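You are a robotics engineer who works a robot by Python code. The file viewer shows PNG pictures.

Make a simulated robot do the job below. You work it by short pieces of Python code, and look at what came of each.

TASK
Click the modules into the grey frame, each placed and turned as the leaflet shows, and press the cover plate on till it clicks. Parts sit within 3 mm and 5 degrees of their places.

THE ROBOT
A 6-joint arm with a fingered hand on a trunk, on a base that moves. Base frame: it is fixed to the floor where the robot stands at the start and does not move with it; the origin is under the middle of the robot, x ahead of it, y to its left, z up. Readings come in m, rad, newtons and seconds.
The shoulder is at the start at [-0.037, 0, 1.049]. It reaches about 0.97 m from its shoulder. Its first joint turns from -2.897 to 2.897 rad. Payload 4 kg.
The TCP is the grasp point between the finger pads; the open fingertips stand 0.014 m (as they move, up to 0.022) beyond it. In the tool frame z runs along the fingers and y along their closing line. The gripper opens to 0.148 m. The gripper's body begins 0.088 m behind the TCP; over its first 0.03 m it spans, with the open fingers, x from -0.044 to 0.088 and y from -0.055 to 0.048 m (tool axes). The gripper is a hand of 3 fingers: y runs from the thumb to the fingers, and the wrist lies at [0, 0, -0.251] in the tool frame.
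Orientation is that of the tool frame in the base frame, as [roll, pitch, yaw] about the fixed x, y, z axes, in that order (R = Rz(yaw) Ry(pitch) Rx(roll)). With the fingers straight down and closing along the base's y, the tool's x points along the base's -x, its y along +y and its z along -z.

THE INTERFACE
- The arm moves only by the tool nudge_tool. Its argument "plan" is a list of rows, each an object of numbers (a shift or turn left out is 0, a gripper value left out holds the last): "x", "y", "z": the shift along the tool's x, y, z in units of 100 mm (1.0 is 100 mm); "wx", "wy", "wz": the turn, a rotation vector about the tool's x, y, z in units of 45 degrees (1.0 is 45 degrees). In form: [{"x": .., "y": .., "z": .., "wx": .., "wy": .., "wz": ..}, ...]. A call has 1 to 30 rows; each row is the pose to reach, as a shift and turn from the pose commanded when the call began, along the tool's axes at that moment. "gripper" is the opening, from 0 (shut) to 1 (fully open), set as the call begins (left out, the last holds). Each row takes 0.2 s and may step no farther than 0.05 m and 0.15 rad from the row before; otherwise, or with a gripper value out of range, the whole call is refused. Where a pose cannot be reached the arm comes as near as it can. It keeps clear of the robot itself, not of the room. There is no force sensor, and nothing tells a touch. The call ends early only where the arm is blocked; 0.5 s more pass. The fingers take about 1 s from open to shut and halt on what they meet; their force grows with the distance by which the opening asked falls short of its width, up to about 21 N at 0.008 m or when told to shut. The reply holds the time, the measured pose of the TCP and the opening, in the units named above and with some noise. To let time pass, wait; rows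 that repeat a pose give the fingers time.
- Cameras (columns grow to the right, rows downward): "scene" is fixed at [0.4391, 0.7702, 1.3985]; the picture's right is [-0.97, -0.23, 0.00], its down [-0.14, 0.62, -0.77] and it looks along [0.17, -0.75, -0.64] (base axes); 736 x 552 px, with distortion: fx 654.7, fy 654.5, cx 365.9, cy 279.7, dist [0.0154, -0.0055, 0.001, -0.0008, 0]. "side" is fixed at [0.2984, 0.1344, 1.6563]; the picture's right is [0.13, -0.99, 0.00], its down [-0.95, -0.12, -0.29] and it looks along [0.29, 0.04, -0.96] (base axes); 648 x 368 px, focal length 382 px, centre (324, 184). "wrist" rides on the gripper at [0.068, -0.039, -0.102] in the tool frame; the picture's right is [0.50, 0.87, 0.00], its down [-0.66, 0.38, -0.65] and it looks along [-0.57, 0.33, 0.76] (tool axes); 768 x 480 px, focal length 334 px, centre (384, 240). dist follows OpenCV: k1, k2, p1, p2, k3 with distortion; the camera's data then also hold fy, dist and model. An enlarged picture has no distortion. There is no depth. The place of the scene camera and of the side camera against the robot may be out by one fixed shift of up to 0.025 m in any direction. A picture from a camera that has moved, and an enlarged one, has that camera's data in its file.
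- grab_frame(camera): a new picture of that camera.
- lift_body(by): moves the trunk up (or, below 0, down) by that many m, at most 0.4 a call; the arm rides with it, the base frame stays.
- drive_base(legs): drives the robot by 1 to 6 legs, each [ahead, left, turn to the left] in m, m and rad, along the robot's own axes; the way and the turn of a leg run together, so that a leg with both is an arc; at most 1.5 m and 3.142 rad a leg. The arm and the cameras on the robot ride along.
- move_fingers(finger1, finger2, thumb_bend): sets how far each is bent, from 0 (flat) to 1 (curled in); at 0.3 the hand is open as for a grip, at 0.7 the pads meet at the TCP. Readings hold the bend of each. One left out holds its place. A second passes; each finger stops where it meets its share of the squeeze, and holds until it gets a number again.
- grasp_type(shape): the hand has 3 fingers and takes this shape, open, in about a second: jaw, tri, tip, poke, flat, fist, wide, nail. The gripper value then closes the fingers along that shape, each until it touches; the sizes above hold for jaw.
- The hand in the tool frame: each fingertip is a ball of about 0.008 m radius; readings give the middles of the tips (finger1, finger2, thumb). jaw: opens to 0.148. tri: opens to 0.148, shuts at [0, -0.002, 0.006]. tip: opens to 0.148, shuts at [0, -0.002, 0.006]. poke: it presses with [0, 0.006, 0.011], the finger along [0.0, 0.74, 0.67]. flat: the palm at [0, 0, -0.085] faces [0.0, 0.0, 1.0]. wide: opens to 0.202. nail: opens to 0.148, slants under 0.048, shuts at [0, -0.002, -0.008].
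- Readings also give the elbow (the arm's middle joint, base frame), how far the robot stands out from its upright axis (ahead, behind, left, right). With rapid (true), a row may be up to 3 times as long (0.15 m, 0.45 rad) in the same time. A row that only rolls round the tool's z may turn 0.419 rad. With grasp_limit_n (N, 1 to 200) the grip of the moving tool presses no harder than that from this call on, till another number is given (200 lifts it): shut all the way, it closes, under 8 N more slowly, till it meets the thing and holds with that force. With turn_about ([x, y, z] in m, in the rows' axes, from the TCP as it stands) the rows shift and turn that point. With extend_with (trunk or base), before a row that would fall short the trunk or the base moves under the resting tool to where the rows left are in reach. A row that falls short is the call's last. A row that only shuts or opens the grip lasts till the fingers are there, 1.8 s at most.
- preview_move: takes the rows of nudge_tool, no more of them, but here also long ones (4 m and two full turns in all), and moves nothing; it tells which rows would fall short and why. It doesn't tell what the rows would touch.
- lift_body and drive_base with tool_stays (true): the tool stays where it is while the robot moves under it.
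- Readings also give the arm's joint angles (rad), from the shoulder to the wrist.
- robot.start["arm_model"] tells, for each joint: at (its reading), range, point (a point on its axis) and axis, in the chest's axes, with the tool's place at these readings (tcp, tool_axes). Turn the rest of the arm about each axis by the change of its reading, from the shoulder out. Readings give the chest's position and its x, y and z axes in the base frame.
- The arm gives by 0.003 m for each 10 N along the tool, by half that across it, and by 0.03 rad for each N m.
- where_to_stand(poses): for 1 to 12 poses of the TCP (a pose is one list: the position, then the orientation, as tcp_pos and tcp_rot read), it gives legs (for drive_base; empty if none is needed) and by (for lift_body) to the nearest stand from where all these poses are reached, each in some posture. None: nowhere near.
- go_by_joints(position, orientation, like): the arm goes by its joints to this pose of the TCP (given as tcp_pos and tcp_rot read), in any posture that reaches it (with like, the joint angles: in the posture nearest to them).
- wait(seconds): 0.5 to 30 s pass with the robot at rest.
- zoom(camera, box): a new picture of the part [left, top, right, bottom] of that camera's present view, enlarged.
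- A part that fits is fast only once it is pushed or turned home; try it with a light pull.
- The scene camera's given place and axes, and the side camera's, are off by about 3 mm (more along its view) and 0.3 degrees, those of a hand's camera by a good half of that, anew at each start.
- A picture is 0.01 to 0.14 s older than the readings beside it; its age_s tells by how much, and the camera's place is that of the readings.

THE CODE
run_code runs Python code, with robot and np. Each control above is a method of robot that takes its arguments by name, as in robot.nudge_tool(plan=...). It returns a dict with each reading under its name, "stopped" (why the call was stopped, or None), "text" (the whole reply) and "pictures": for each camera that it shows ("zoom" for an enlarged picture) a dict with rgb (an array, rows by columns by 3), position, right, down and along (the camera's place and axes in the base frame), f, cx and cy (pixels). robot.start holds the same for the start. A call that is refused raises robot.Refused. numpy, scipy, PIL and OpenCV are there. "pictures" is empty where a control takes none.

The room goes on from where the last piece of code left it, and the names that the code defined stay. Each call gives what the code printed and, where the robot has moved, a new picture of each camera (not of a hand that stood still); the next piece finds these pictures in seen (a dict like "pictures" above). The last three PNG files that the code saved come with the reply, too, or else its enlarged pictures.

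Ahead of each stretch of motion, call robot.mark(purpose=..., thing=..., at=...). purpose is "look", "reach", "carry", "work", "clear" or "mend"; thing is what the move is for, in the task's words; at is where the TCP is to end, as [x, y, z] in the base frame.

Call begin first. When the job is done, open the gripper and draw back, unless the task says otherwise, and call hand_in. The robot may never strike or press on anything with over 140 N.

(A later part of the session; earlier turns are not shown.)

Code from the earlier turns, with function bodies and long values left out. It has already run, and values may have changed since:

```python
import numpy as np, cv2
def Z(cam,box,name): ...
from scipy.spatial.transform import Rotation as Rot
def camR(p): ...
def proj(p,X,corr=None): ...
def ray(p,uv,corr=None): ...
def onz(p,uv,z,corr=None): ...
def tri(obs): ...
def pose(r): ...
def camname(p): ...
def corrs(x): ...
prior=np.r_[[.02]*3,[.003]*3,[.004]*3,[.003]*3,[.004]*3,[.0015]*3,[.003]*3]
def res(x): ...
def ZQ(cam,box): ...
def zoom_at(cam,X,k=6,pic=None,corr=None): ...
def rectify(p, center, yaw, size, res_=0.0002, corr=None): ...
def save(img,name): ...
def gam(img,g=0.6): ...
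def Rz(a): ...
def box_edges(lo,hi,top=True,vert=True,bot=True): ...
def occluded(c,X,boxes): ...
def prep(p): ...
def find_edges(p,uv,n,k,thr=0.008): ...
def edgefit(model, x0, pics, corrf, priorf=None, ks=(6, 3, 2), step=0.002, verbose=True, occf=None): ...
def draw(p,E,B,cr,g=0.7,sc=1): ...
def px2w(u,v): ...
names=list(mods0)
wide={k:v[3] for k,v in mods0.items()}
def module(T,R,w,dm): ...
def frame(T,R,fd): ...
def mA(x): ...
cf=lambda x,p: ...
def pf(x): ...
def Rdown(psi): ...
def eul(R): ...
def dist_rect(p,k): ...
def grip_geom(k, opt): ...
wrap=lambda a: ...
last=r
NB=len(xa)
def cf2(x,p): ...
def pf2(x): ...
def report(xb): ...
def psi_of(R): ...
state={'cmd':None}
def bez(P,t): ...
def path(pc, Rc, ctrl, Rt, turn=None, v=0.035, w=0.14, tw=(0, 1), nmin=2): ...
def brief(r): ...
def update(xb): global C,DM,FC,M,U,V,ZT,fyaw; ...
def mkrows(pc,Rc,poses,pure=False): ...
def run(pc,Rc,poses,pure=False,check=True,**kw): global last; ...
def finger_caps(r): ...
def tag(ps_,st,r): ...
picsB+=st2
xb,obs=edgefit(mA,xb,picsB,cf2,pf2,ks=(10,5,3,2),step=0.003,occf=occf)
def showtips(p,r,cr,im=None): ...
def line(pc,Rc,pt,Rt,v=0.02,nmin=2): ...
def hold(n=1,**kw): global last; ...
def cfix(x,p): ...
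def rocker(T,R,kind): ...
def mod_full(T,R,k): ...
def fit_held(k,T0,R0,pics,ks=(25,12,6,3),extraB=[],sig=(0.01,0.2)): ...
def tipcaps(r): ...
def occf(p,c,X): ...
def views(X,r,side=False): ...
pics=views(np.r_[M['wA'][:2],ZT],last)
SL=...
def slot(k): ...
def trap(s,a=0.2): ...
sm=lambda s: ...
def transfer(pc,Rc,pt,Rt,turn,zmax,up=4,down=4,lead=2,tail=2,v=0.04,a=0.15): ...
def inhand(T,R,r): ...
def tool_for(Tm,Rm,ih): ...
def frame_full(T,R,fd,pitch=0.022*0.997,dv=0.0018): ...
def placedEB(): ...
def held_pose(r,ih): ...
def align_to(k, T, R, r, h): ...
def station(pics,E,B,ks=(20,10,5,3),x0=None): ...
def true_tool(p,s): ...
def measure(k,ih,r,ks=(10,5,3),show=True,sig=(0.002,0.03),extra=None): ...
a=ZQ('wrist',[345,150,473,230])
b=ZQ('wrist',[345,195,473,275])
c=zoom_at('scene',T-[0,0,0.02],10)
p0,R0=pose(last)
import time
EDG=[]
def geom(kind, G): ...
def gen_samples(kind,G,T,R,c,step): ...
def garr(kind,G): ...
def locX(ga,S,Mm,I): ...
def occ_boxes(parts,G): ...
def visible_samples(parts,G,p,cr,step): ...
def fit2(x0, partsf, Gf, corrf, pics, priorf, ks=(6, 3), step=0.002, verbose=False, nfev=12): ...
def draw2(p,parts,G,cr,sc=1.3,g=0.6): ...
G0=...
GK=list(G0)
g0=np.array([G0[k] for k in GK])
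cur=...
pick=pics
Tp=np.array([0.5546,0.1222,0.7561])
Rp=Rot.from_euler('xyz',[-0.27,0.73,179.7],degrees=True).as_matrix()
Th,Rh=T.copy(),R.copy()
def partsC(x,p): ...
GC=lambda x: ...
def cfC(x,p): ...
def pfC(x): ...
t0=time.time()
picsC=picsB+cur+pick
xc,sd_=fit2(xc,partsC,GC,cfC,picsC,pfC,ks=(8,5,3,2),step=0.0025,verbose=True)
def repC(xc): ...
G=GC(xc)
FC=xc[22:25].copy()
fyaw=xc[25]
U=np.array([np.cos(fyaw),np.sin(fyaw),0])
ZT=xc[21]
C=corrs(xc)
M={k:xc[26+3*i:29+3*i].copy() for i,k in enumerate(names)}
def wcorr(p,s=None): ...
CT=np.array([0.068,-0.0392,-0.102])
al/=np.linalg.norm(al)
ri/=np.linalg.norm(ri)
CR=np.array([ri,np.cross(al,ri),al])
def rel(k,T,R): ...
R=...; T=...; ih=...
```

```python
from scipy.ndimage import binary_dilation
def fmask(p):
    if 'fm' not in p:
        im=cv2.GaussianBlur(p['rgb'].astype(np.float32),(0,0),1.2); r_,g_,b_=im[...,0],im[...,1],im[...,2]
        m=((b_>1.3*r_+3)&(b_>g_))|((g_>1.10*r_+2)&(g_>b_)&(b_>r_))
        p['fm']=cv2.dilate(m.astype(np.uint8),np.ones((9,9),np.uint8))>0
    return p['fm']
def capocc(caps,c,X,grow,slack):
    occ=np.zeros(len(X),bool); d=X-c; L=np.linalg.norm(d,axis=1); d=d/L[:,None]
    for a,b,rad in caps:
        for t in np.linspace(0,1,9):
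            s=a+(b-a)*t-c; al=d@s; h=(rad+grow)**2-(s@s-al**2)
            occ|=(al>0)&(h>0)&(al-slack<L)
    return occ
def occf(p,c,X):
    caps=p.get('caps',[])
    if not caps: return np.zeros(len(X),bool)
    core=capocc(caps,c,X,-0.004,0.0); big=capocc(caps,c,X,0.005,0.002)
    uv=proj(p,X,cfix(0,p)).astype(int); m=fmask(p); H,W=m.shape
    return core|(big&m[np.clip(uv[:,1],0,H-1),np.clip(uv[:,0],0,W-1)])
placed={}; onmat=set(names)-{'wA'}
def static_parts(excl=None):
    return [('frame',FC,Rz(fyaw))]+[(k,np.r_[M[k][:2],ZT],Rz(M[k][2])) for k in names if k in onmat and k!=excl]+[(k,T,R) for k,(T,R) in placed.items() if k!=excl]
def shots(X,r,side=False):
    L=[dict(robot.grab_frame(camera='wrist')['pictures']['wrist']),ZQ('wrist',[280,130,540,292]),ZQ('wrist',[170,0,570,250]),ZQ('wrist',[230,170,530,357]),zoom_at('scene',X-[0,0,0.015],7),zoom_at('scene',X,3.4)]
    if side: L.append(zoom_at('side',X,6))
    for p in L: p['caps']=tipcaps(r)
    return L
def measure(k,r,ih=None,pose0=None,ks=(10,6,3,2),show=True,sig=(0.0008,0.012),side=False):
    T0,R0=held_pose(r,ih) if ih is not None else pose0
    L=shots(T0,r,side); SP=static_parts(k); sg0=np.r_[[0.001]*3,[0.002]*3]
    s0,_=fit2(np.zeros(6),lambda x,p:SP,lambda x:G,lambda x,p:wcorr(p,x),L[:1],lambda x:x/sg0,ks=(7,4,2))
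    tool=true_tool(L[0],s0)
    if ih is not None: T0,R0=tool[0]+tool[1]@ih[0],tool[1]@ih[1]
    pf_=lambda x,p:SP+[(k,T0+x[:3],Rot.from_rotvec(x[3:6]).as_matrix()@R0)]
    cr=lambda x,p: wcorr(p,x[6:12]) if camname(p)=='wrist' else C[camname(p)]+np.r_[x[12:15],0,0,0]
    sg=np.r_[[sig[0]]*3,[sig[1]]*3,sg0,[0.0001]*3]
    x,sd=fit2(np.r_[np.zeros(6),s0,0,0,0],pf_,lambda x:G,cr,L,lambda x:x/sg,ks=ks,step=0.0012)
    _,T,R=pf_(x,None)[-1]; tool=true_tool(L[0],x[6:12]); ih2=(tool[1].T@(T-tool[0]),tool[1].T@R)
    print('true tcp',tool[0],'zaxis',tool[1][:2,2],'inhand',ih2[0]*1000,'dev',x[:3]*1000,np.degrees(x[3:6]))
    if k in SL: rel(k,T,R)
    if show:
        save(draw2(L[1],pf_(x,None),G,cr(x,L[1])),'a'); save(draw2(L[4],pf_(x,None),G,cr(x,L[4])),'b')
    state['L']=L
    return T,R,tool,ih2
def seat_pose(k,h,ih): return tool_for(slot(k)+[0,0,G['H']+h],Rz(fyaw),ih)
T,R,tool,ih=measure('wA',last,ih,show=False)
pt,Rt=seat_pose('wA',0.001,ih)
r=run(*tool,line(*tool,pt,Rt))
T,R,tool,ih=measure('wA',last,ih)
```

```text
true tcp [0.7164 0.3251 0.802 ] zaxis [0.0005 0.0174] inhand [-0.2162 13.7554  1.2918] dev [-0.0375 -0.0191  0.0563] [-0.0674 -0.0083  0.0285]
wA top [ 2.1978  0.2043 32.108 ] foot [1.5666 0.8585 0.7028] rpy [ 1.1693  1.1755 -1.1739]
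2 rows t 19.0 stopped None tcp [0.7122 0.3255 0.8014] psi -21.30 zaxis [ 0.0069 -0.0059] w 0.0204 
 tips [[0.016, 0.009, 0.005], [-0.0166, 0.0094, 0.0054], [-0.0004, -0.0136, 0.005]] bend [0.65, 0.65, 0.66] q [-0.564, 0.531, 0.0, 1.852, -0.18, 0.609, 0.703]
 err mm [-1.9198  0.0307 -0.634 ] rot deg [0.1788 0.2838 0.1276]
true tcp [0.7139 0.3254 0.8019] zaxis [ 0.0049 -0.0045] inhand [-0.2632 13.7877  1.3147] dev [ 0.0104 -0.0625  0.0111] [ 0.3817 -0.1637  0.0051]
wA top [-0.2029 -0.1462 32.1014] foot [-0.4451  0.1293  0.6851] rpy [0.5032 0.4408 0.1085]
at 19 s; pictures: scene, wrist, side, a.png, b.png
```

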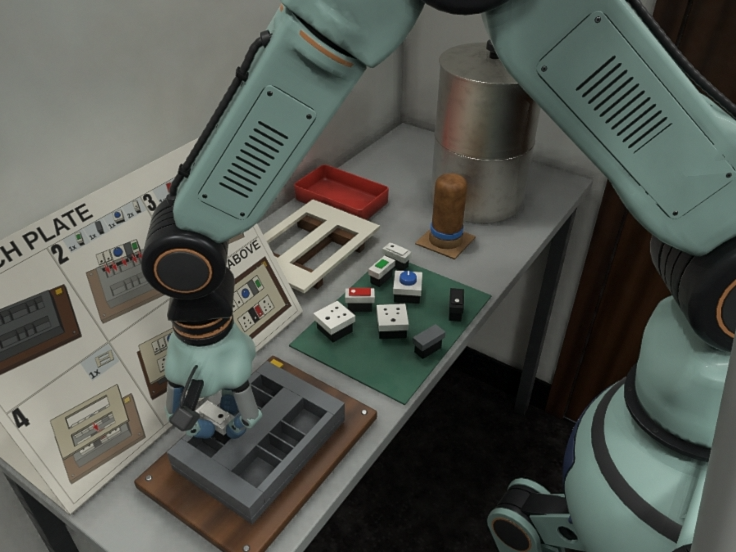

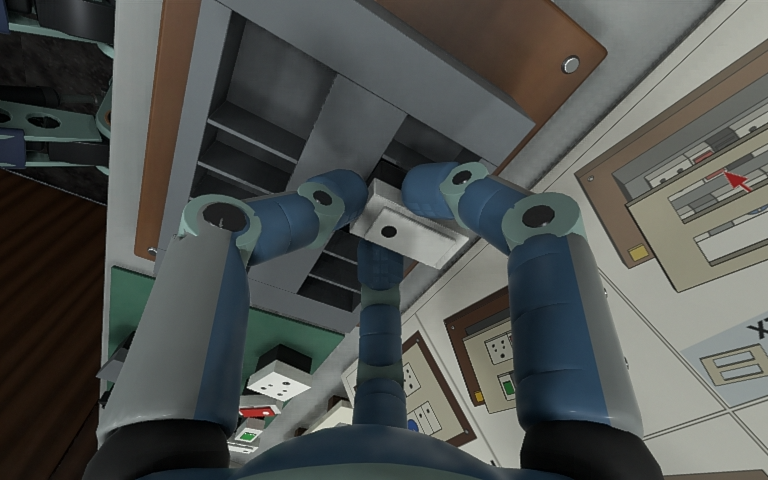

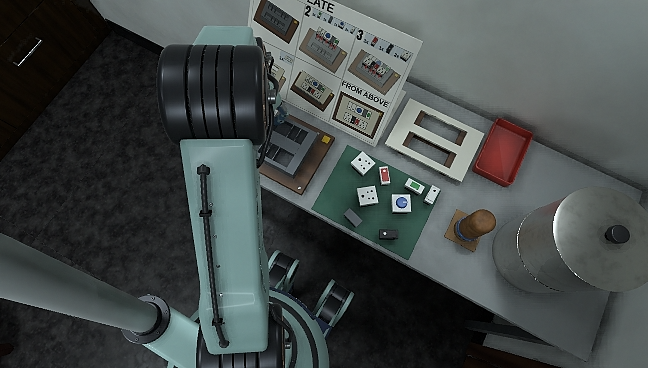

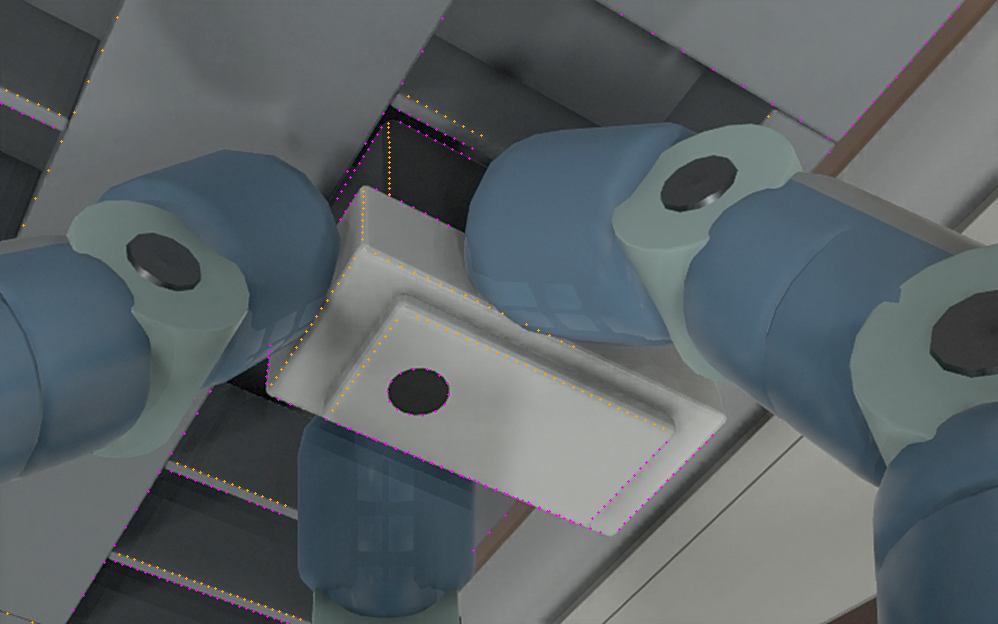

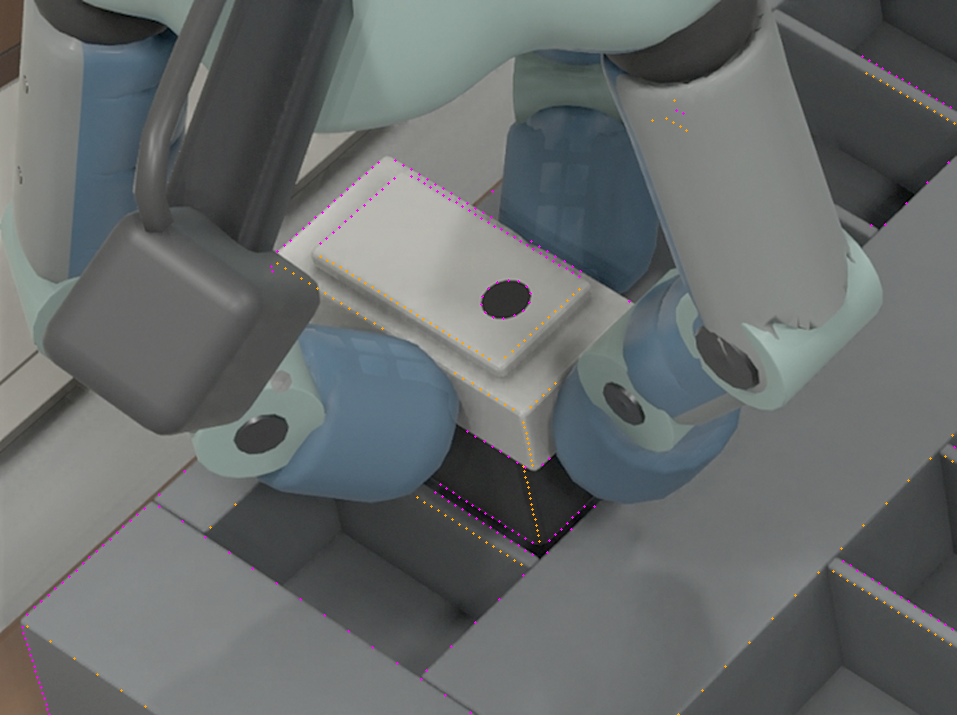

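```python
pt,Rt=seat_pose('wA',-0.016,ih)
p1=tool[0]+(pt-tool[0])*[1,1,0]+[0,0,-0.0015]
ps=[(p1,Rt)]+[(p1+(pt-p1)*s,Rt) for s in (0.17,0.42,0.72,1.0)]
r=run(*tool,ps)
T,R,tool,ih=measure('wA',last,ih,sig=(0.002,0.02))
```

```text
5 rows t 20.2 stopped None tcp [0.712  0.3248 0.7873] psi -21.92 zaxis [ 0.0113 -0.0218] w 0.0205 
 tips [[0.016, 0.009, 0.005], [-0.0166, 0.0094, 0.0054], [-0.0004, -0.0136, 0.005]] bend [0.65, 0.65, 0.66] q [-0.569, 0.562, 0.0, 1.854, -0.218, 0.579, 0.754]
 err mm [-2.1106 -0.7337  2.2398] rot deg [-0.3561 -0.1468 -0.4914]
true tcp [0.7134 0.326  0.787 ] zaxis [ 0.01   -0.0198] inhand [-0.4381 13.5103  0.4456] dev [-0.2999 -0.0316  0.9484] [-1.059  -1.9629 -0.1399]
wA top [-1.0646 -0.0795 18.2609] foot [  0.2365  -0.3489 -13.1295] rpy [-0.4731 -2.3772 -0.4411]
at 20 s; pictures: scene, wrist, side, a.png, b.png
```

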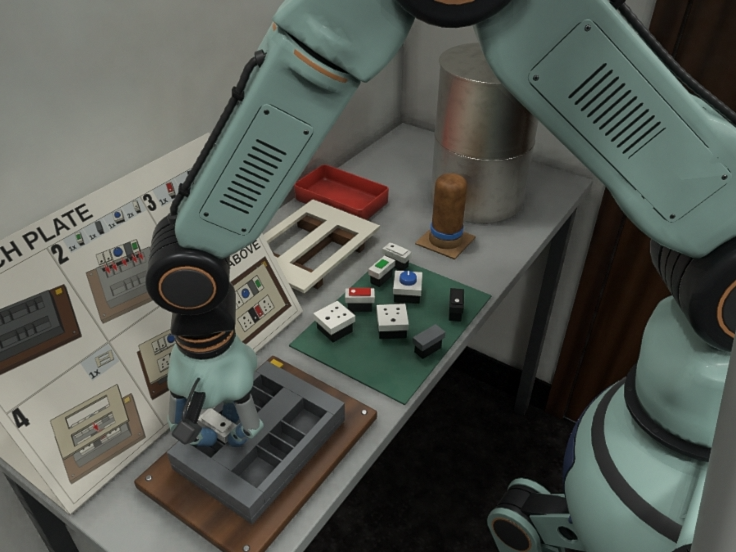

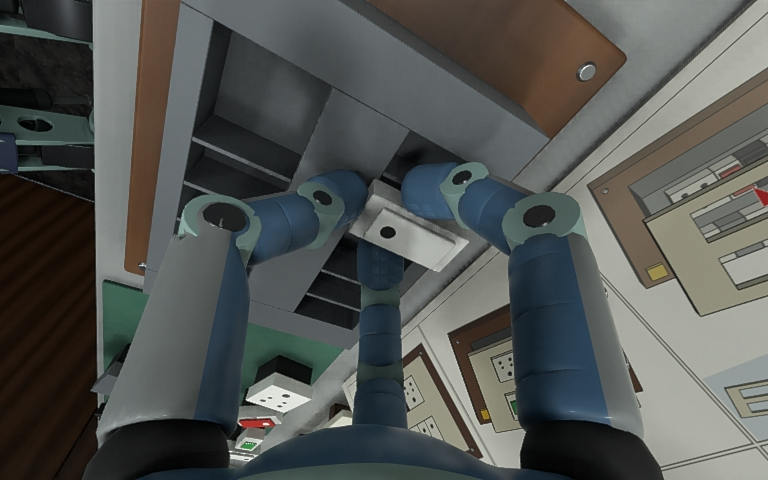

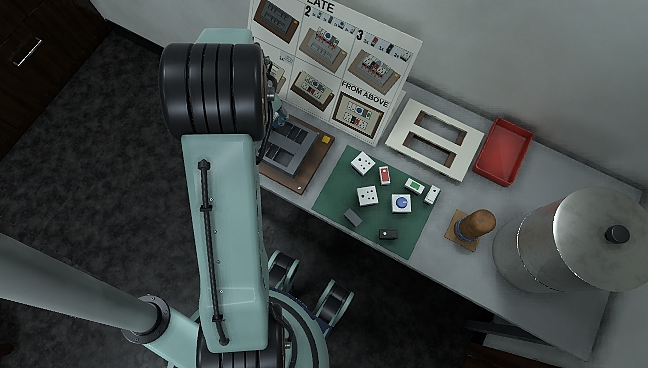

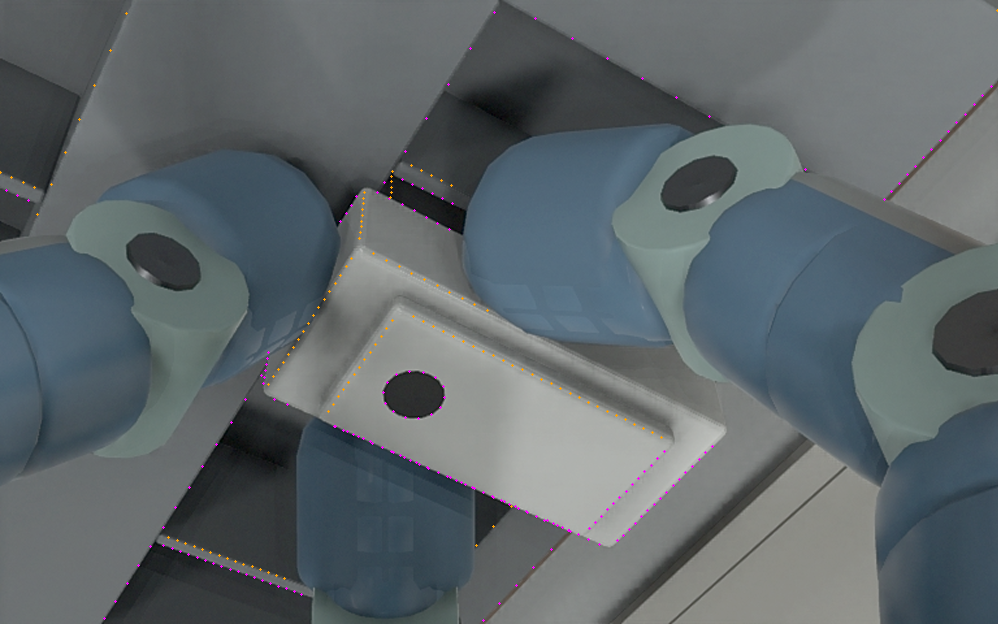

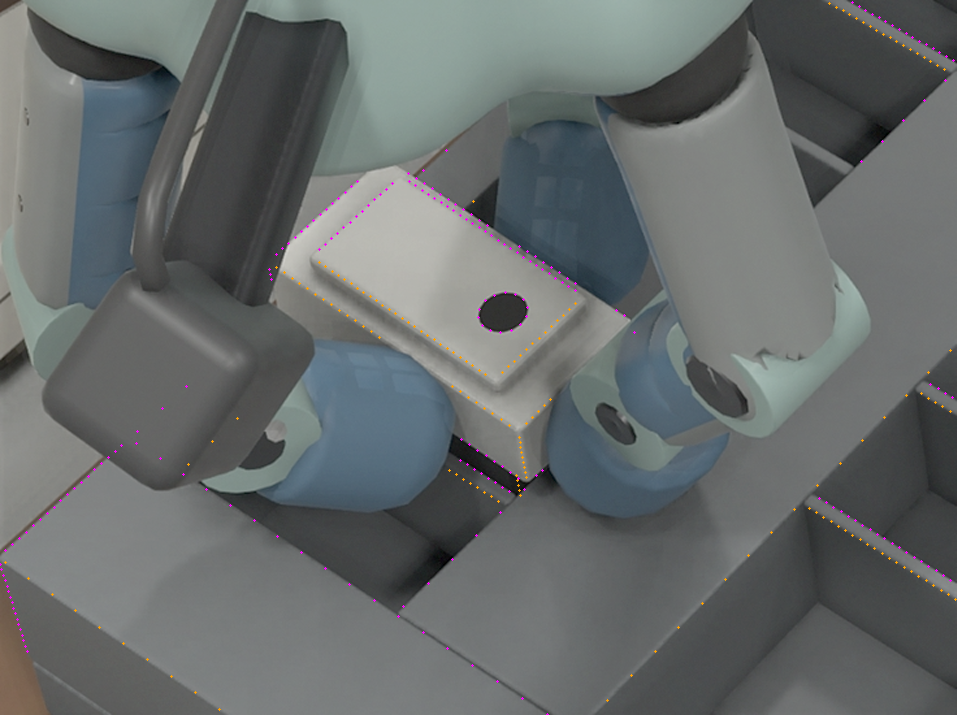

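```python
def release_rise(k,ztop,open_=0.25):
    pc,Rc=state['cmd']; Rt=Rdown(psi_of(Rc)); pt=np.r_[slot(k)[:2],ztop+0.013+0.007]
    mid=np.r_[pc[:2]+0.1*(pt[:2]-pc[:2]),pc[2]+0.62*(pt[2]-pc[2])]
    ps=[(pc+[0,0,0.001],Rc),(pc+[0,0,0.004],Rc),(mid,Rt),(np.r_[pc[:2]+0.6*(pt[:2]-pc[:2]),pt[2]],Rt),(pt,Rt)]
    return run(pc,Rc,ps,gripper=open_)
def press(k,ztop_home,over=0.008):
    pc,Rc=state['cmd']; zt=ztop_home+0.013-over
    zs=[pc[2]-0.001]+list(np.linspace(pc[2]-0.001,zt,7)[1:])
    return run(pc,Rc,[(np.r_[pc[:2],z],Rc) for z in zs],gripper=0.0,grasp_limit_n=200)
robot.mark(purpose='work',thing='white switch module',at=[float(v) for v in np.r_[slot('wA')[:2],0.7965]])
r=release_rise('wA',T[2]+0.0035)
T,R,tool,_=measure('wA',last,pose0=(T,R),sig=(0.003,0.03),ks=(16,10,6,3,2))
```

```text
5 rows t 22.2 stopped None tcp [0.7247 0.3214 0.8116] psi -21.36 zaxis [ 0.0071 -0.0028] w 0.0385 
 tips [[0.0227, 0.0134, 0.0057], [-0.0233, 0.0132, 0.0057], [0.0, -0.0276, 0.0043]] bend [0.6, 0.6, 0.59] q [-0.552, 0.532, 0.0, 1.808, -0.161, 0.649, 0.672]
 err mm [-2.1594  1.1683  1.3171] rot deg [-0.1587 -0.4051  0.069 ]
true tcp [0.7262 0.3212 0.8109] zaxis [ 0.0052 -0.0015] inhand [-0.7441 -0.5048 24.0452] dev [-0.2654  0.1465  0.0932] [ 0.2254 -0.5696  0.1466]
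wA top [-1.3651 -0.0398 18.3541] foot [  0.1819  -0.0769 -13.0262] rpy [-0.0522 -2.8227 -0.3136]
at 22 s; pictures: scene, wrist, side, a.png, b.png
```

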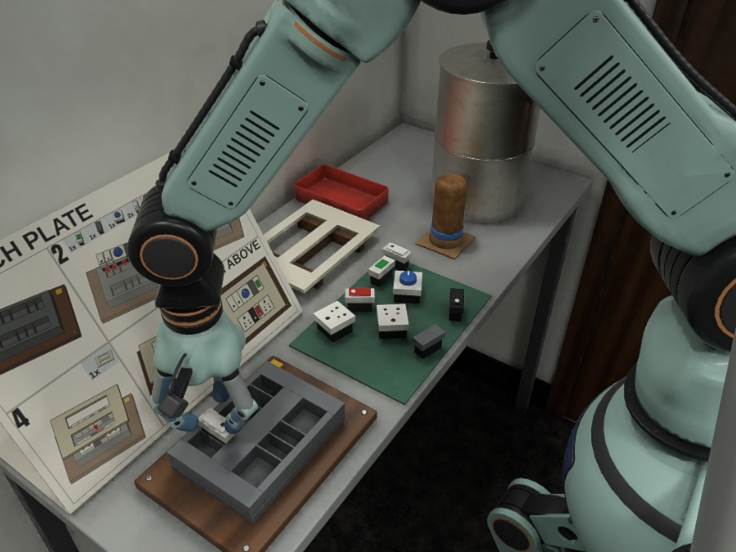

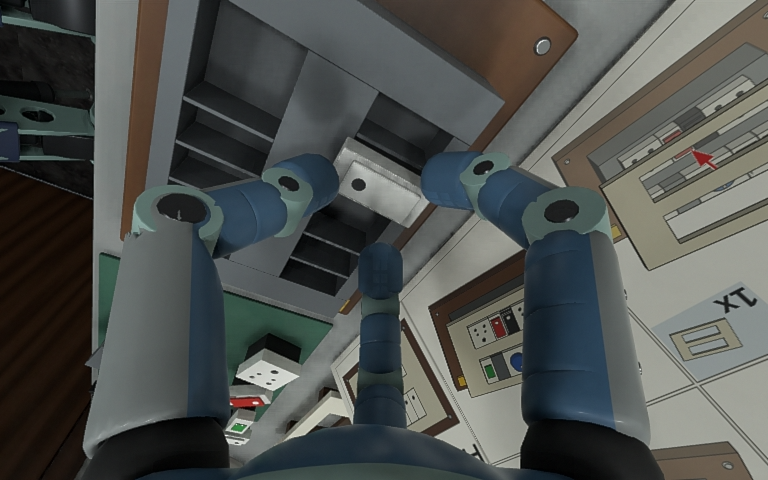

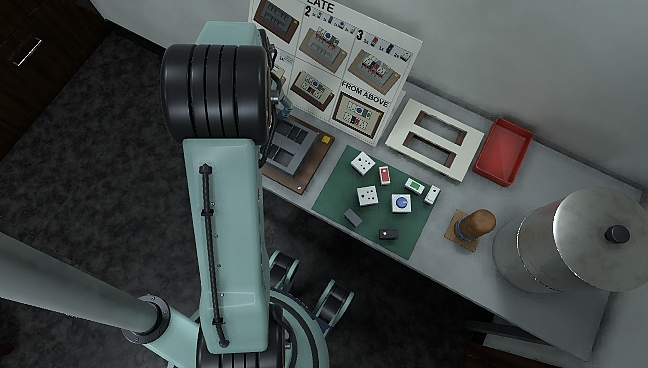

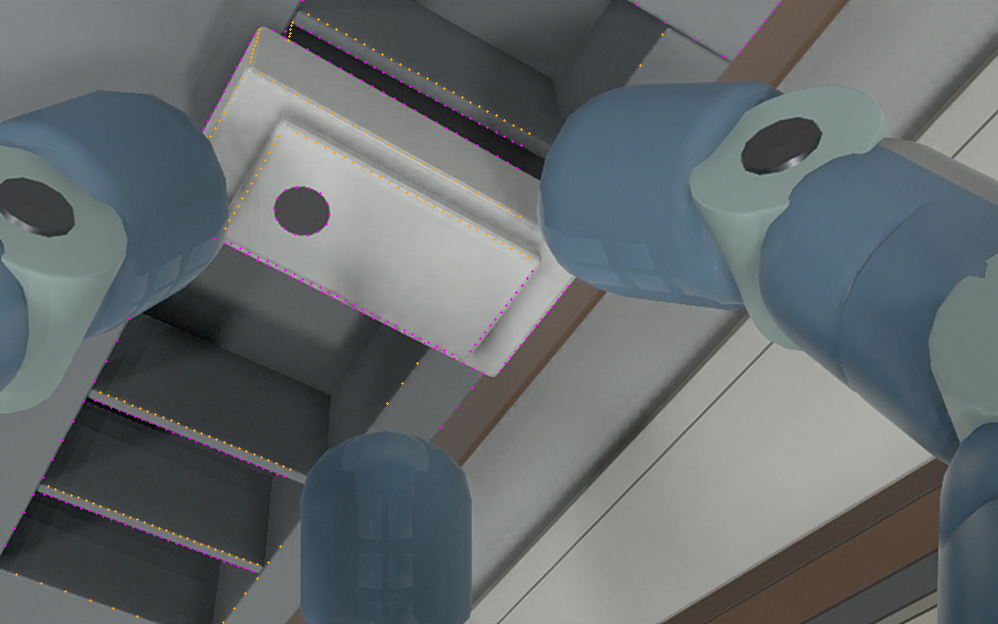

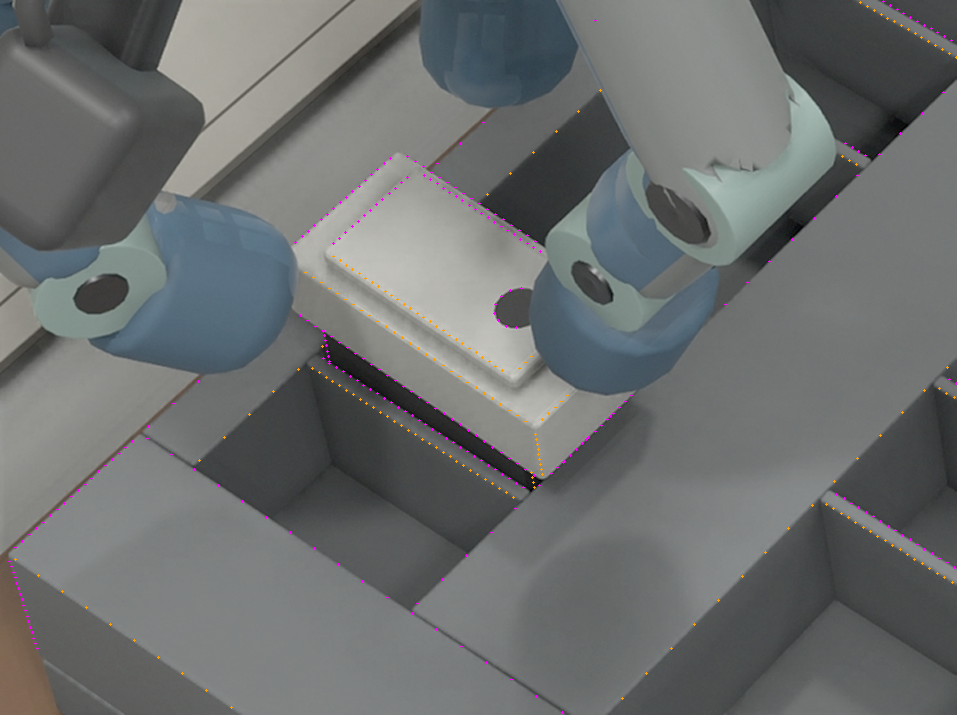

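```python
r=press('wA',FC[2]+G['hh']+G['rh'],0.007)
Th_=slot('wA')+[0,0,G['hh']+0.001]
T,R,tool,_=measure('wA',last,pose0=(Th_,Rz(fyaw)),sig=(0.003,0.03),ks=(20,12,6,3,2))
```

```text
7 rows t 24.9 stopped None tcp [0.7264 0.3201 0.7988] psi -21.24 zaxis [ 0.0095 -0.0048] w 0.0 
 tips [[0.0066, 0.0036, 0.0064], [-0.0051, 0.0041, 0.0055], [0.0004, -0.0051, 0.0056]] bend [0.7, 0.71, 0.7] q [-0.546, 0.559, 0.0, 1.801, -0.171, 0.628, 0.677]
 err mm [-0.4594 -0.1317  9.3988] rot deg [-0.2742 -0.5445  0.1839]
true tcp [0.7276 0.3192 0.8001] zaxis [ 0.0103 -0.0039] inhand [ 0.7575 -1.5501 19.5726] dev [-0.2696  0.1576 -0.7269] [-0.6969  0.5111 -0.5321]
wA top [-0.3085  0.0484 12.0366] foot [ -0.4322  -0.409  -19.3783] rpy [-0.8363  0.218  -0.5337]
at 25 s; pictures: scene, wrist, side, a.png, b.png
```

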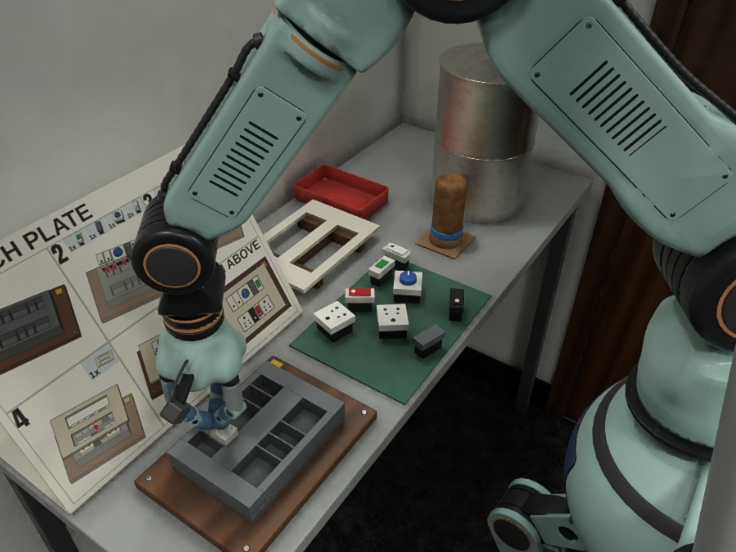

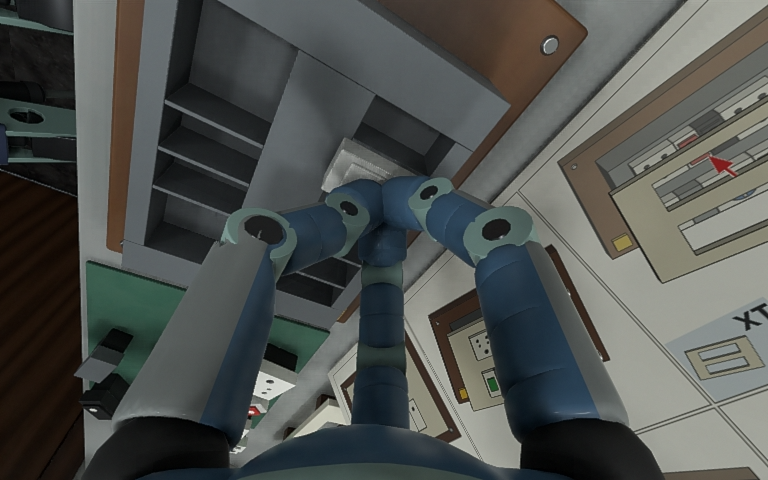

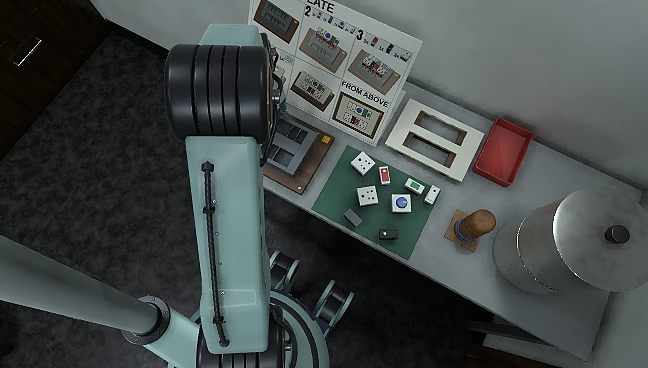

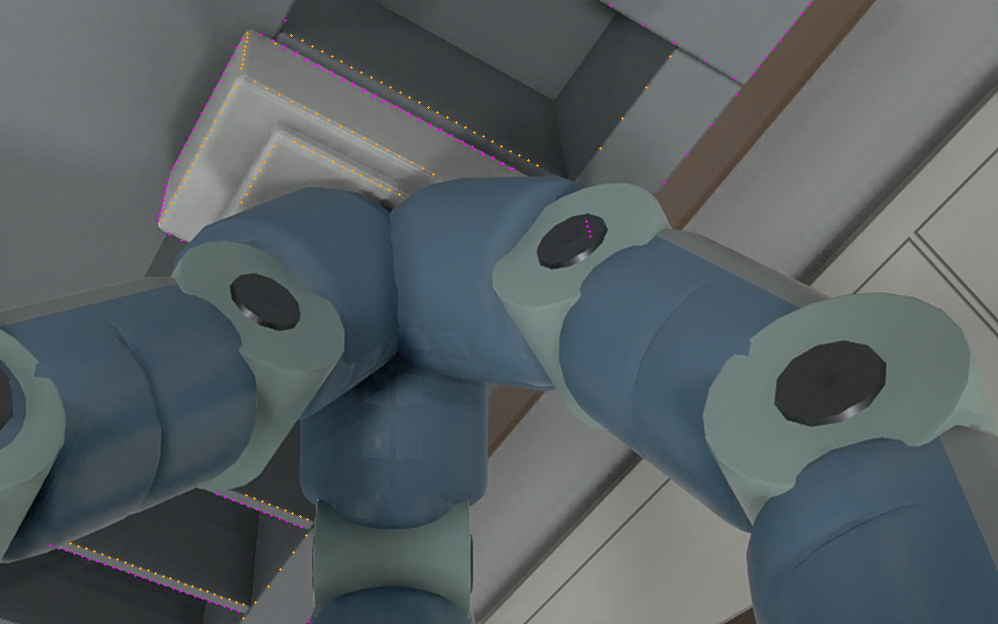

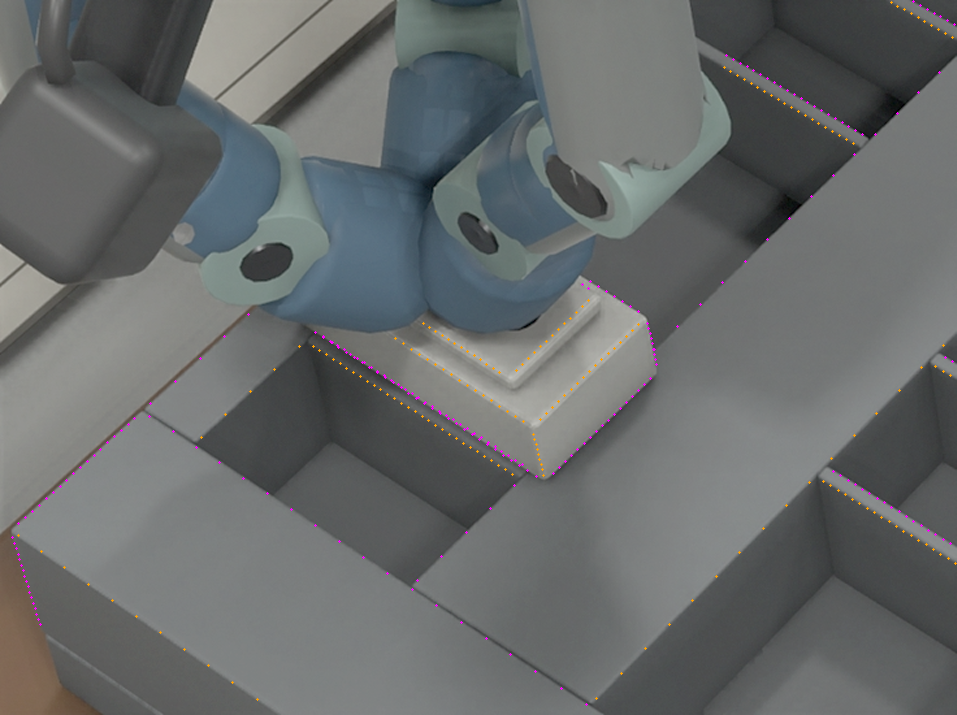

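```python
TIP=0.0165
robot.mark(purpose='work',thing='white switch module',at=[float(v) for v in slot('wA')-0.009*U+[0,0,0.021]])
pc,Rc=state['cmd']
pg=slot('wA')-0.009*U+[0,0,0.0178]
# unload first, then open on the way
r=run(pc,Rc,[(np.r_[pc[:2],0.797],Rc),(np.r_[pc[:2],0.803],Rc)])
pc,Rc=state['cmd']
ps=[(pc+[0,0,0.001]-0.004*U,Rc),(np.r_[pg[:2],0.804],Rc),(np.r_[pg[:2],0.799],Rc),(np.r_[pg[:2],0.791],Rc),(pg,Rc)]
r=run(pc,Rc,ps,gripper=0.25)
T,R,tool,_=measure('wA',last,pose0=(T,R),sig=(0.002,0.02),ks=(12,6,3,2))
```

```text
2 rows t 25.7 stopped None tcp [0.7264 0.3193 0.8031] psi -21.36 zaxis [ 0.005  -0.0052] w 0.0 
 tips [[0.0066, 0.0036, 0.0064], [-0.0051, 0.0041, 0.0055], [0.0004, -0.0051, 0.0056]] bend [0.7, 0.7, 0.7] q [-0.548, 0.548, 0.0, 1.805, -0.164, 0.637, 0.672]
 err mm [-0.4594 -0.9317  0.1   ] rot deg [-0.2978 -0.289   0.0695]
5 rows t 27.0 stopped None tcp [0.7173 0.3227 0.7871] psi -21.30 zaxis [ 0.0045 -0.0039] w 0.037 
 tips [[0.0224, 0.0132, 0.0061], [-0.0234, 0.0135, 0.0062], [0.0, -0.0266, 0.0067]] bend [0.6, 0.6, 0.6] q [-0.552, 0.567, 0.0, 1.838, -0.178, 0.586, 0.693]
 err mm [-1.179  -0.8132  0.7779] rot deg [-0.2235 -0.2567  0.1266]
true tcp [0.718  0.3228 0.7867] zaxis [ 0.0049 -0.0023] inhand [0.6613 8.9146 6.424 ] dev [-0.044  -0.2615 -0.2611] [ 0.804  -0.5168  0.0487]
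wA top [-0.2541 -0.2111 11.7755] foot [ -0.2746  -0.1548 -19.6429] rpy [ 0.1025  0.0382 -0.4829]
at 27 s; pictures: scene, wrist, side, a.png, b.png
```

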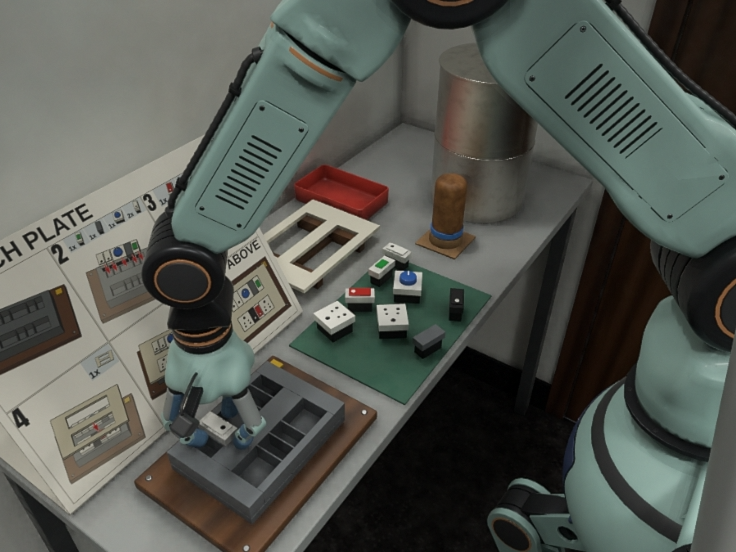

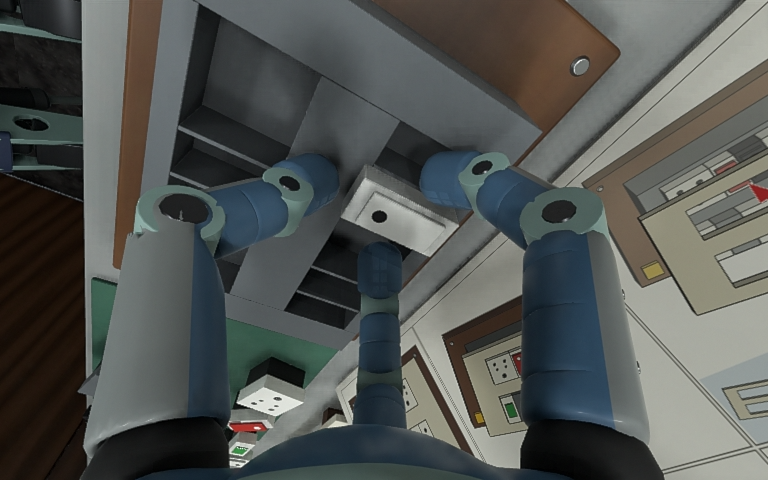

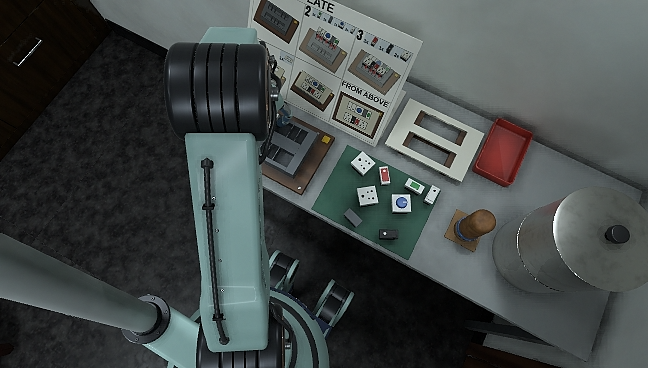

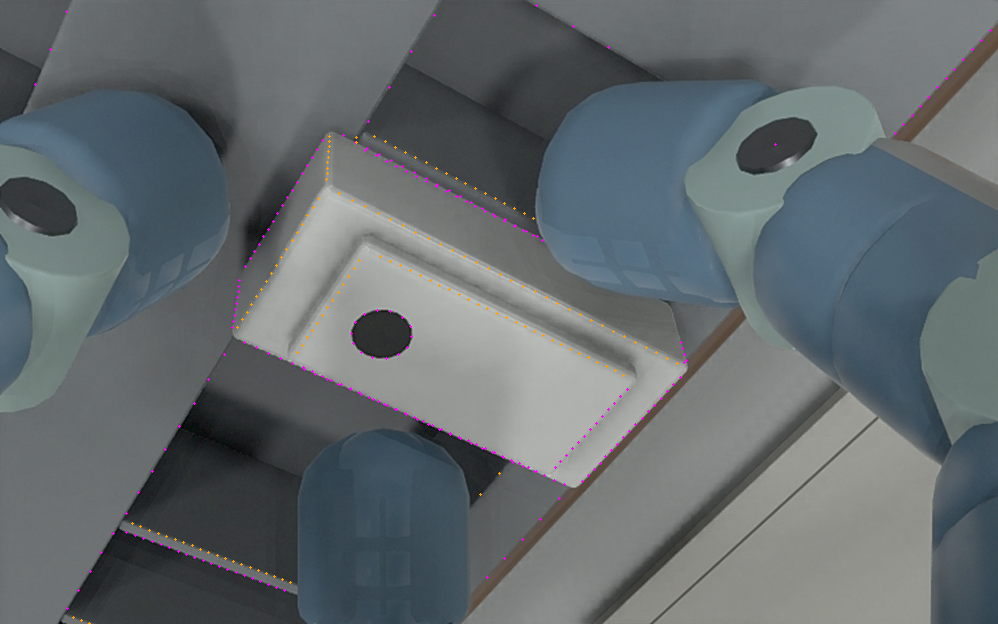

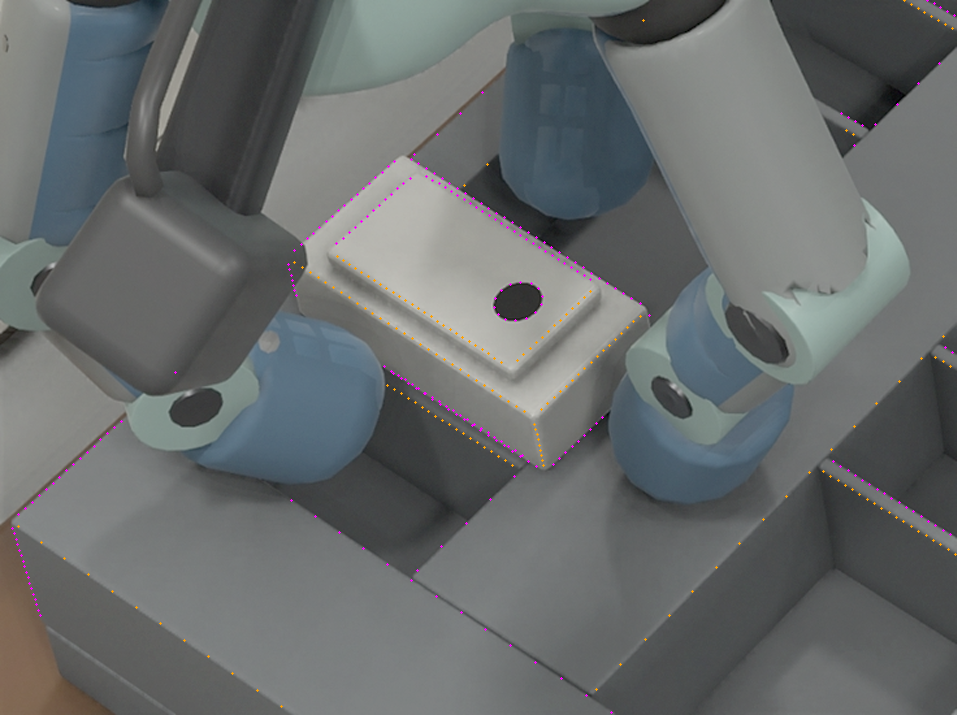

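```python
r=hold(gripper=0.0,grasp_limit_n=5)
pc,Rc=state['cmd']
r=run(pc,Rc,[(pc+[0,0,0.001],Rc),(pc+[0,0,0.002],Rc)])
T,R,tool,_=measure('wA',last,pose0=(T,R),sig=(0.002,0.02),ks=(12,6,3,2))
```

```text
t 28.1 stopped None tcp [0.7173 0.3228 0.7873] psi -21.30 zaxis [ 0.0045 -0.0039] w 0.0223 
 tips [[0.0168, 0.0101, 0.0054], [-0.0162, 0.0089, 0.0064], [-0.0001, -0.019, 0.0067]] bend [0.63, 0.64, 0.64] q [-0.552, 0.567, 0.0, 1.838, -0.178, 0.586, 0.693]
2 rows t 29.0 stopped None tcp [0.7174 0.3229 0.7875] psi -21.30 zaxis [ 0.0045 -0.0039] w 0.0236 
 tips [[0.0168, 0.0101, 0.0054], [-0.0162, 0.0089, 0.0064], [-0.0003, -0.0201, 0.0055]] bend [0.63, 0.64, 0.63] q [-0.553, 0.567, 0.0, 1.838, -0.178, 0.588, 0.693]
 err mm [-1.079  -0.6132 -0.8221] rot deg [-0.2235 -0.2567  0.1266]
true tcp [0.7181 0.323  0.7871] zaxis [ 0.0054 -0.002 ] inhand [0.4016 8.8197 6.8564] dev [ 0.003  -0.0108  0.0284] [-0.0087 -0.0125  0.0501]
wA top [-0.2474 -0.2202 11.8039] foot [ -0.2598  -0.1658 -19.6145] rpy [ 0.099   0.0234 -0.4328]
at 29 s; pictures: scene, wrist, side, a.png, b.png
```

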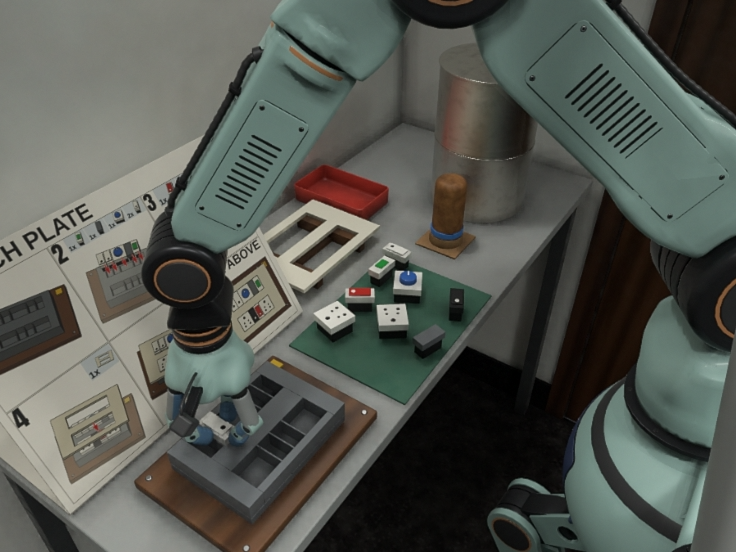

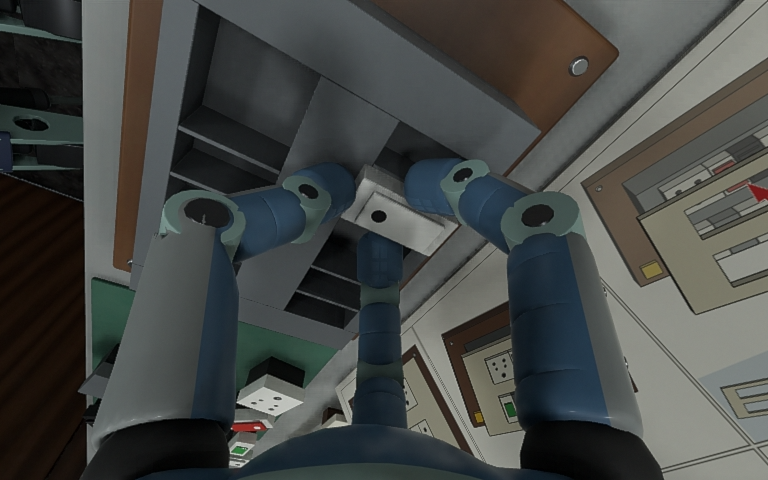

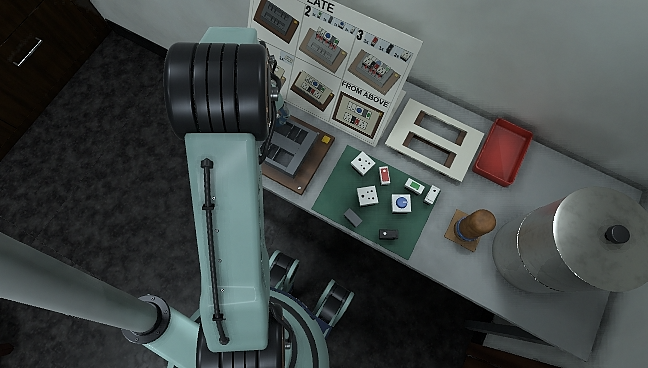

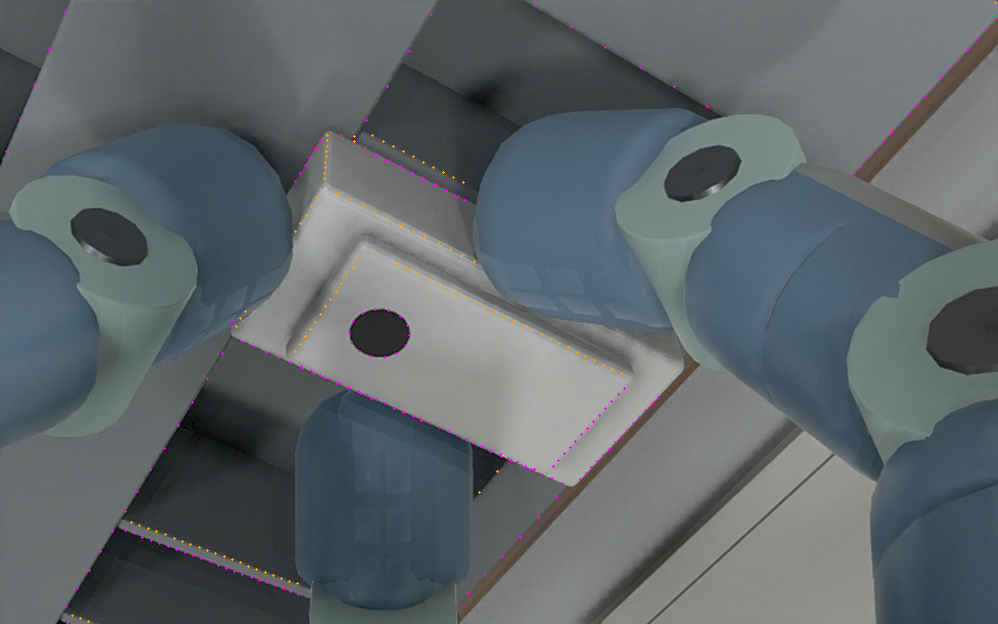

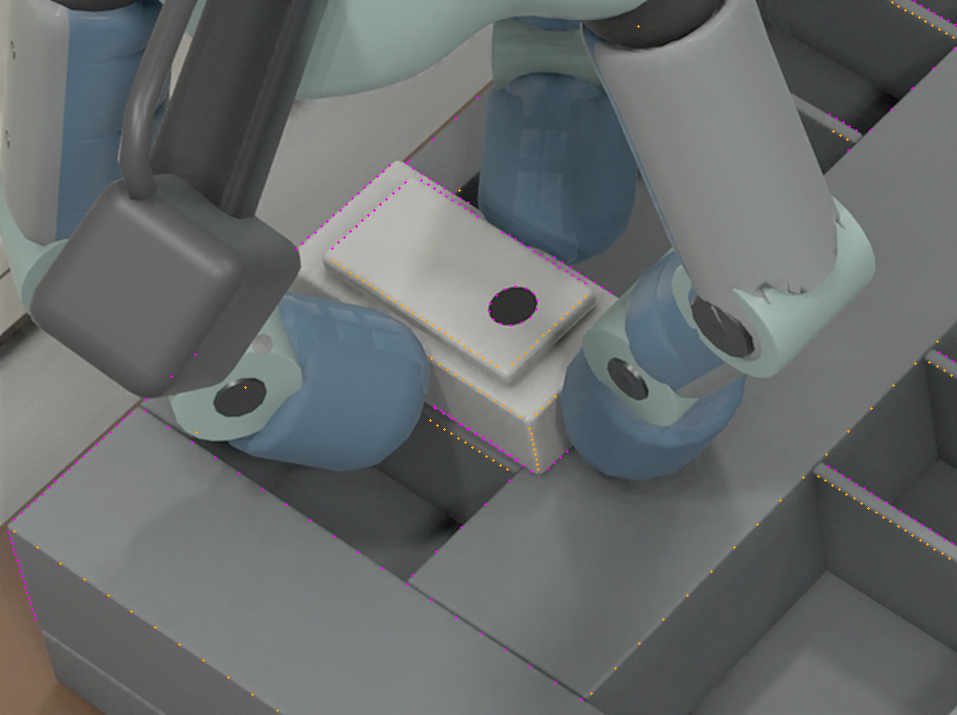

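```python
placed['wA']=(T,R)
def grip_geom(k,opt,r0=None):
    psi=M[k][2]+opt*np.pi/2
    off=0.006 if wide[k] else 0.0095
    if r0 is None: r0=0.0365 if wide[k] else 0.0245
    y=np.array([np.cos(psi),np.sin(psi)]); tcp=M[k][:2]-off*y
    F=[tcp+(r0+0.006)*np.array([np.cos(psi+t),np.sin(psi+t)]) for t in (np.pi/3,-np.pi/3,np.pi)]
    cl={j:round(1000*(min(dist_rect(f,j) for f in F)-0.0105),1) for j in onmat if j!=k}
    return psi,tcp,(2*(r0-0.008))/0.148,{j:float(v) for j,v in cl.items() if v<10}
def go_pick(k,opt,turn,r0=None,dz=0.0058,first=0,zmax=0.83,shift=(0,0)):
    psi,tcp,op,cl=grip_geom(k,opt,r0); print(cl,op)
    pc,Rc=state['cmd']; pt=np.r_[tcp+shift,ZT+dz]
    robot.mark(purpose='reach',thing=LABEL[k],at=[float(v) for v in pt])
    ps=[(pc,Rc)]*first+transfer(pc,Rc,pt,Rdown(psi),turn,zmax,up=5,down=8,lead=3,tail=4)
    return run(pc,Rc,ps,gripper=float(op))
LABEL={'wA':'white switch module','wB':'white switch module','gry':'grey blank module','grn':'green lamp module','dim':'blue dimmer module','red':'red switch module','blk':'black switch module','sA':'socket module','sB':'socket module'}
r=go_pick('gry',2,-1.9,first=1)
T,R,tool,ih=measure('gry',last,pose0=(np.r_[M['gry'][:2],ZT],Rz(M['gry'][2])))
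```

```text
{'sA': 5.9} 0.222972972972973
24 rows t 34.7 stopped None tcp [0.5121 0.0928 0.7592] psi -128.39 zaxis [-0.     -0.0033] w 0.0329 
 tips [[0.0217, 0.0119, 0.0068], [-0.0209, 0.0119, 0.006], [-0.0011, -0.0257, 0.0058]] bend [0.61, 0.61, 0.61] q [0.093, 0.377, 0.0, 2.433, 0.094, 0.154, 1.686]
 err mm [-1.4904  1.221  -1.0653] rot deg [-0.1876  0.0024 -0.0145]
true tcp [0.5122 0.0926 0.76  ] zaxis [-0.0018 -0.0047] inhand [1.7744 9.5048 5.7014] dev [-0.0114 -0.1575 -0.1618] [ 0.0924 -0.1969 -0.1328]
gry top [-117.9473 -233.9087  -14.2185] foot [-117.8651 -233.8223  -45.6367] rpy [-0.0968 -0.1948 72.8773]
at 35 s; pictures: scene, wrist, side, a.png, b.png
```

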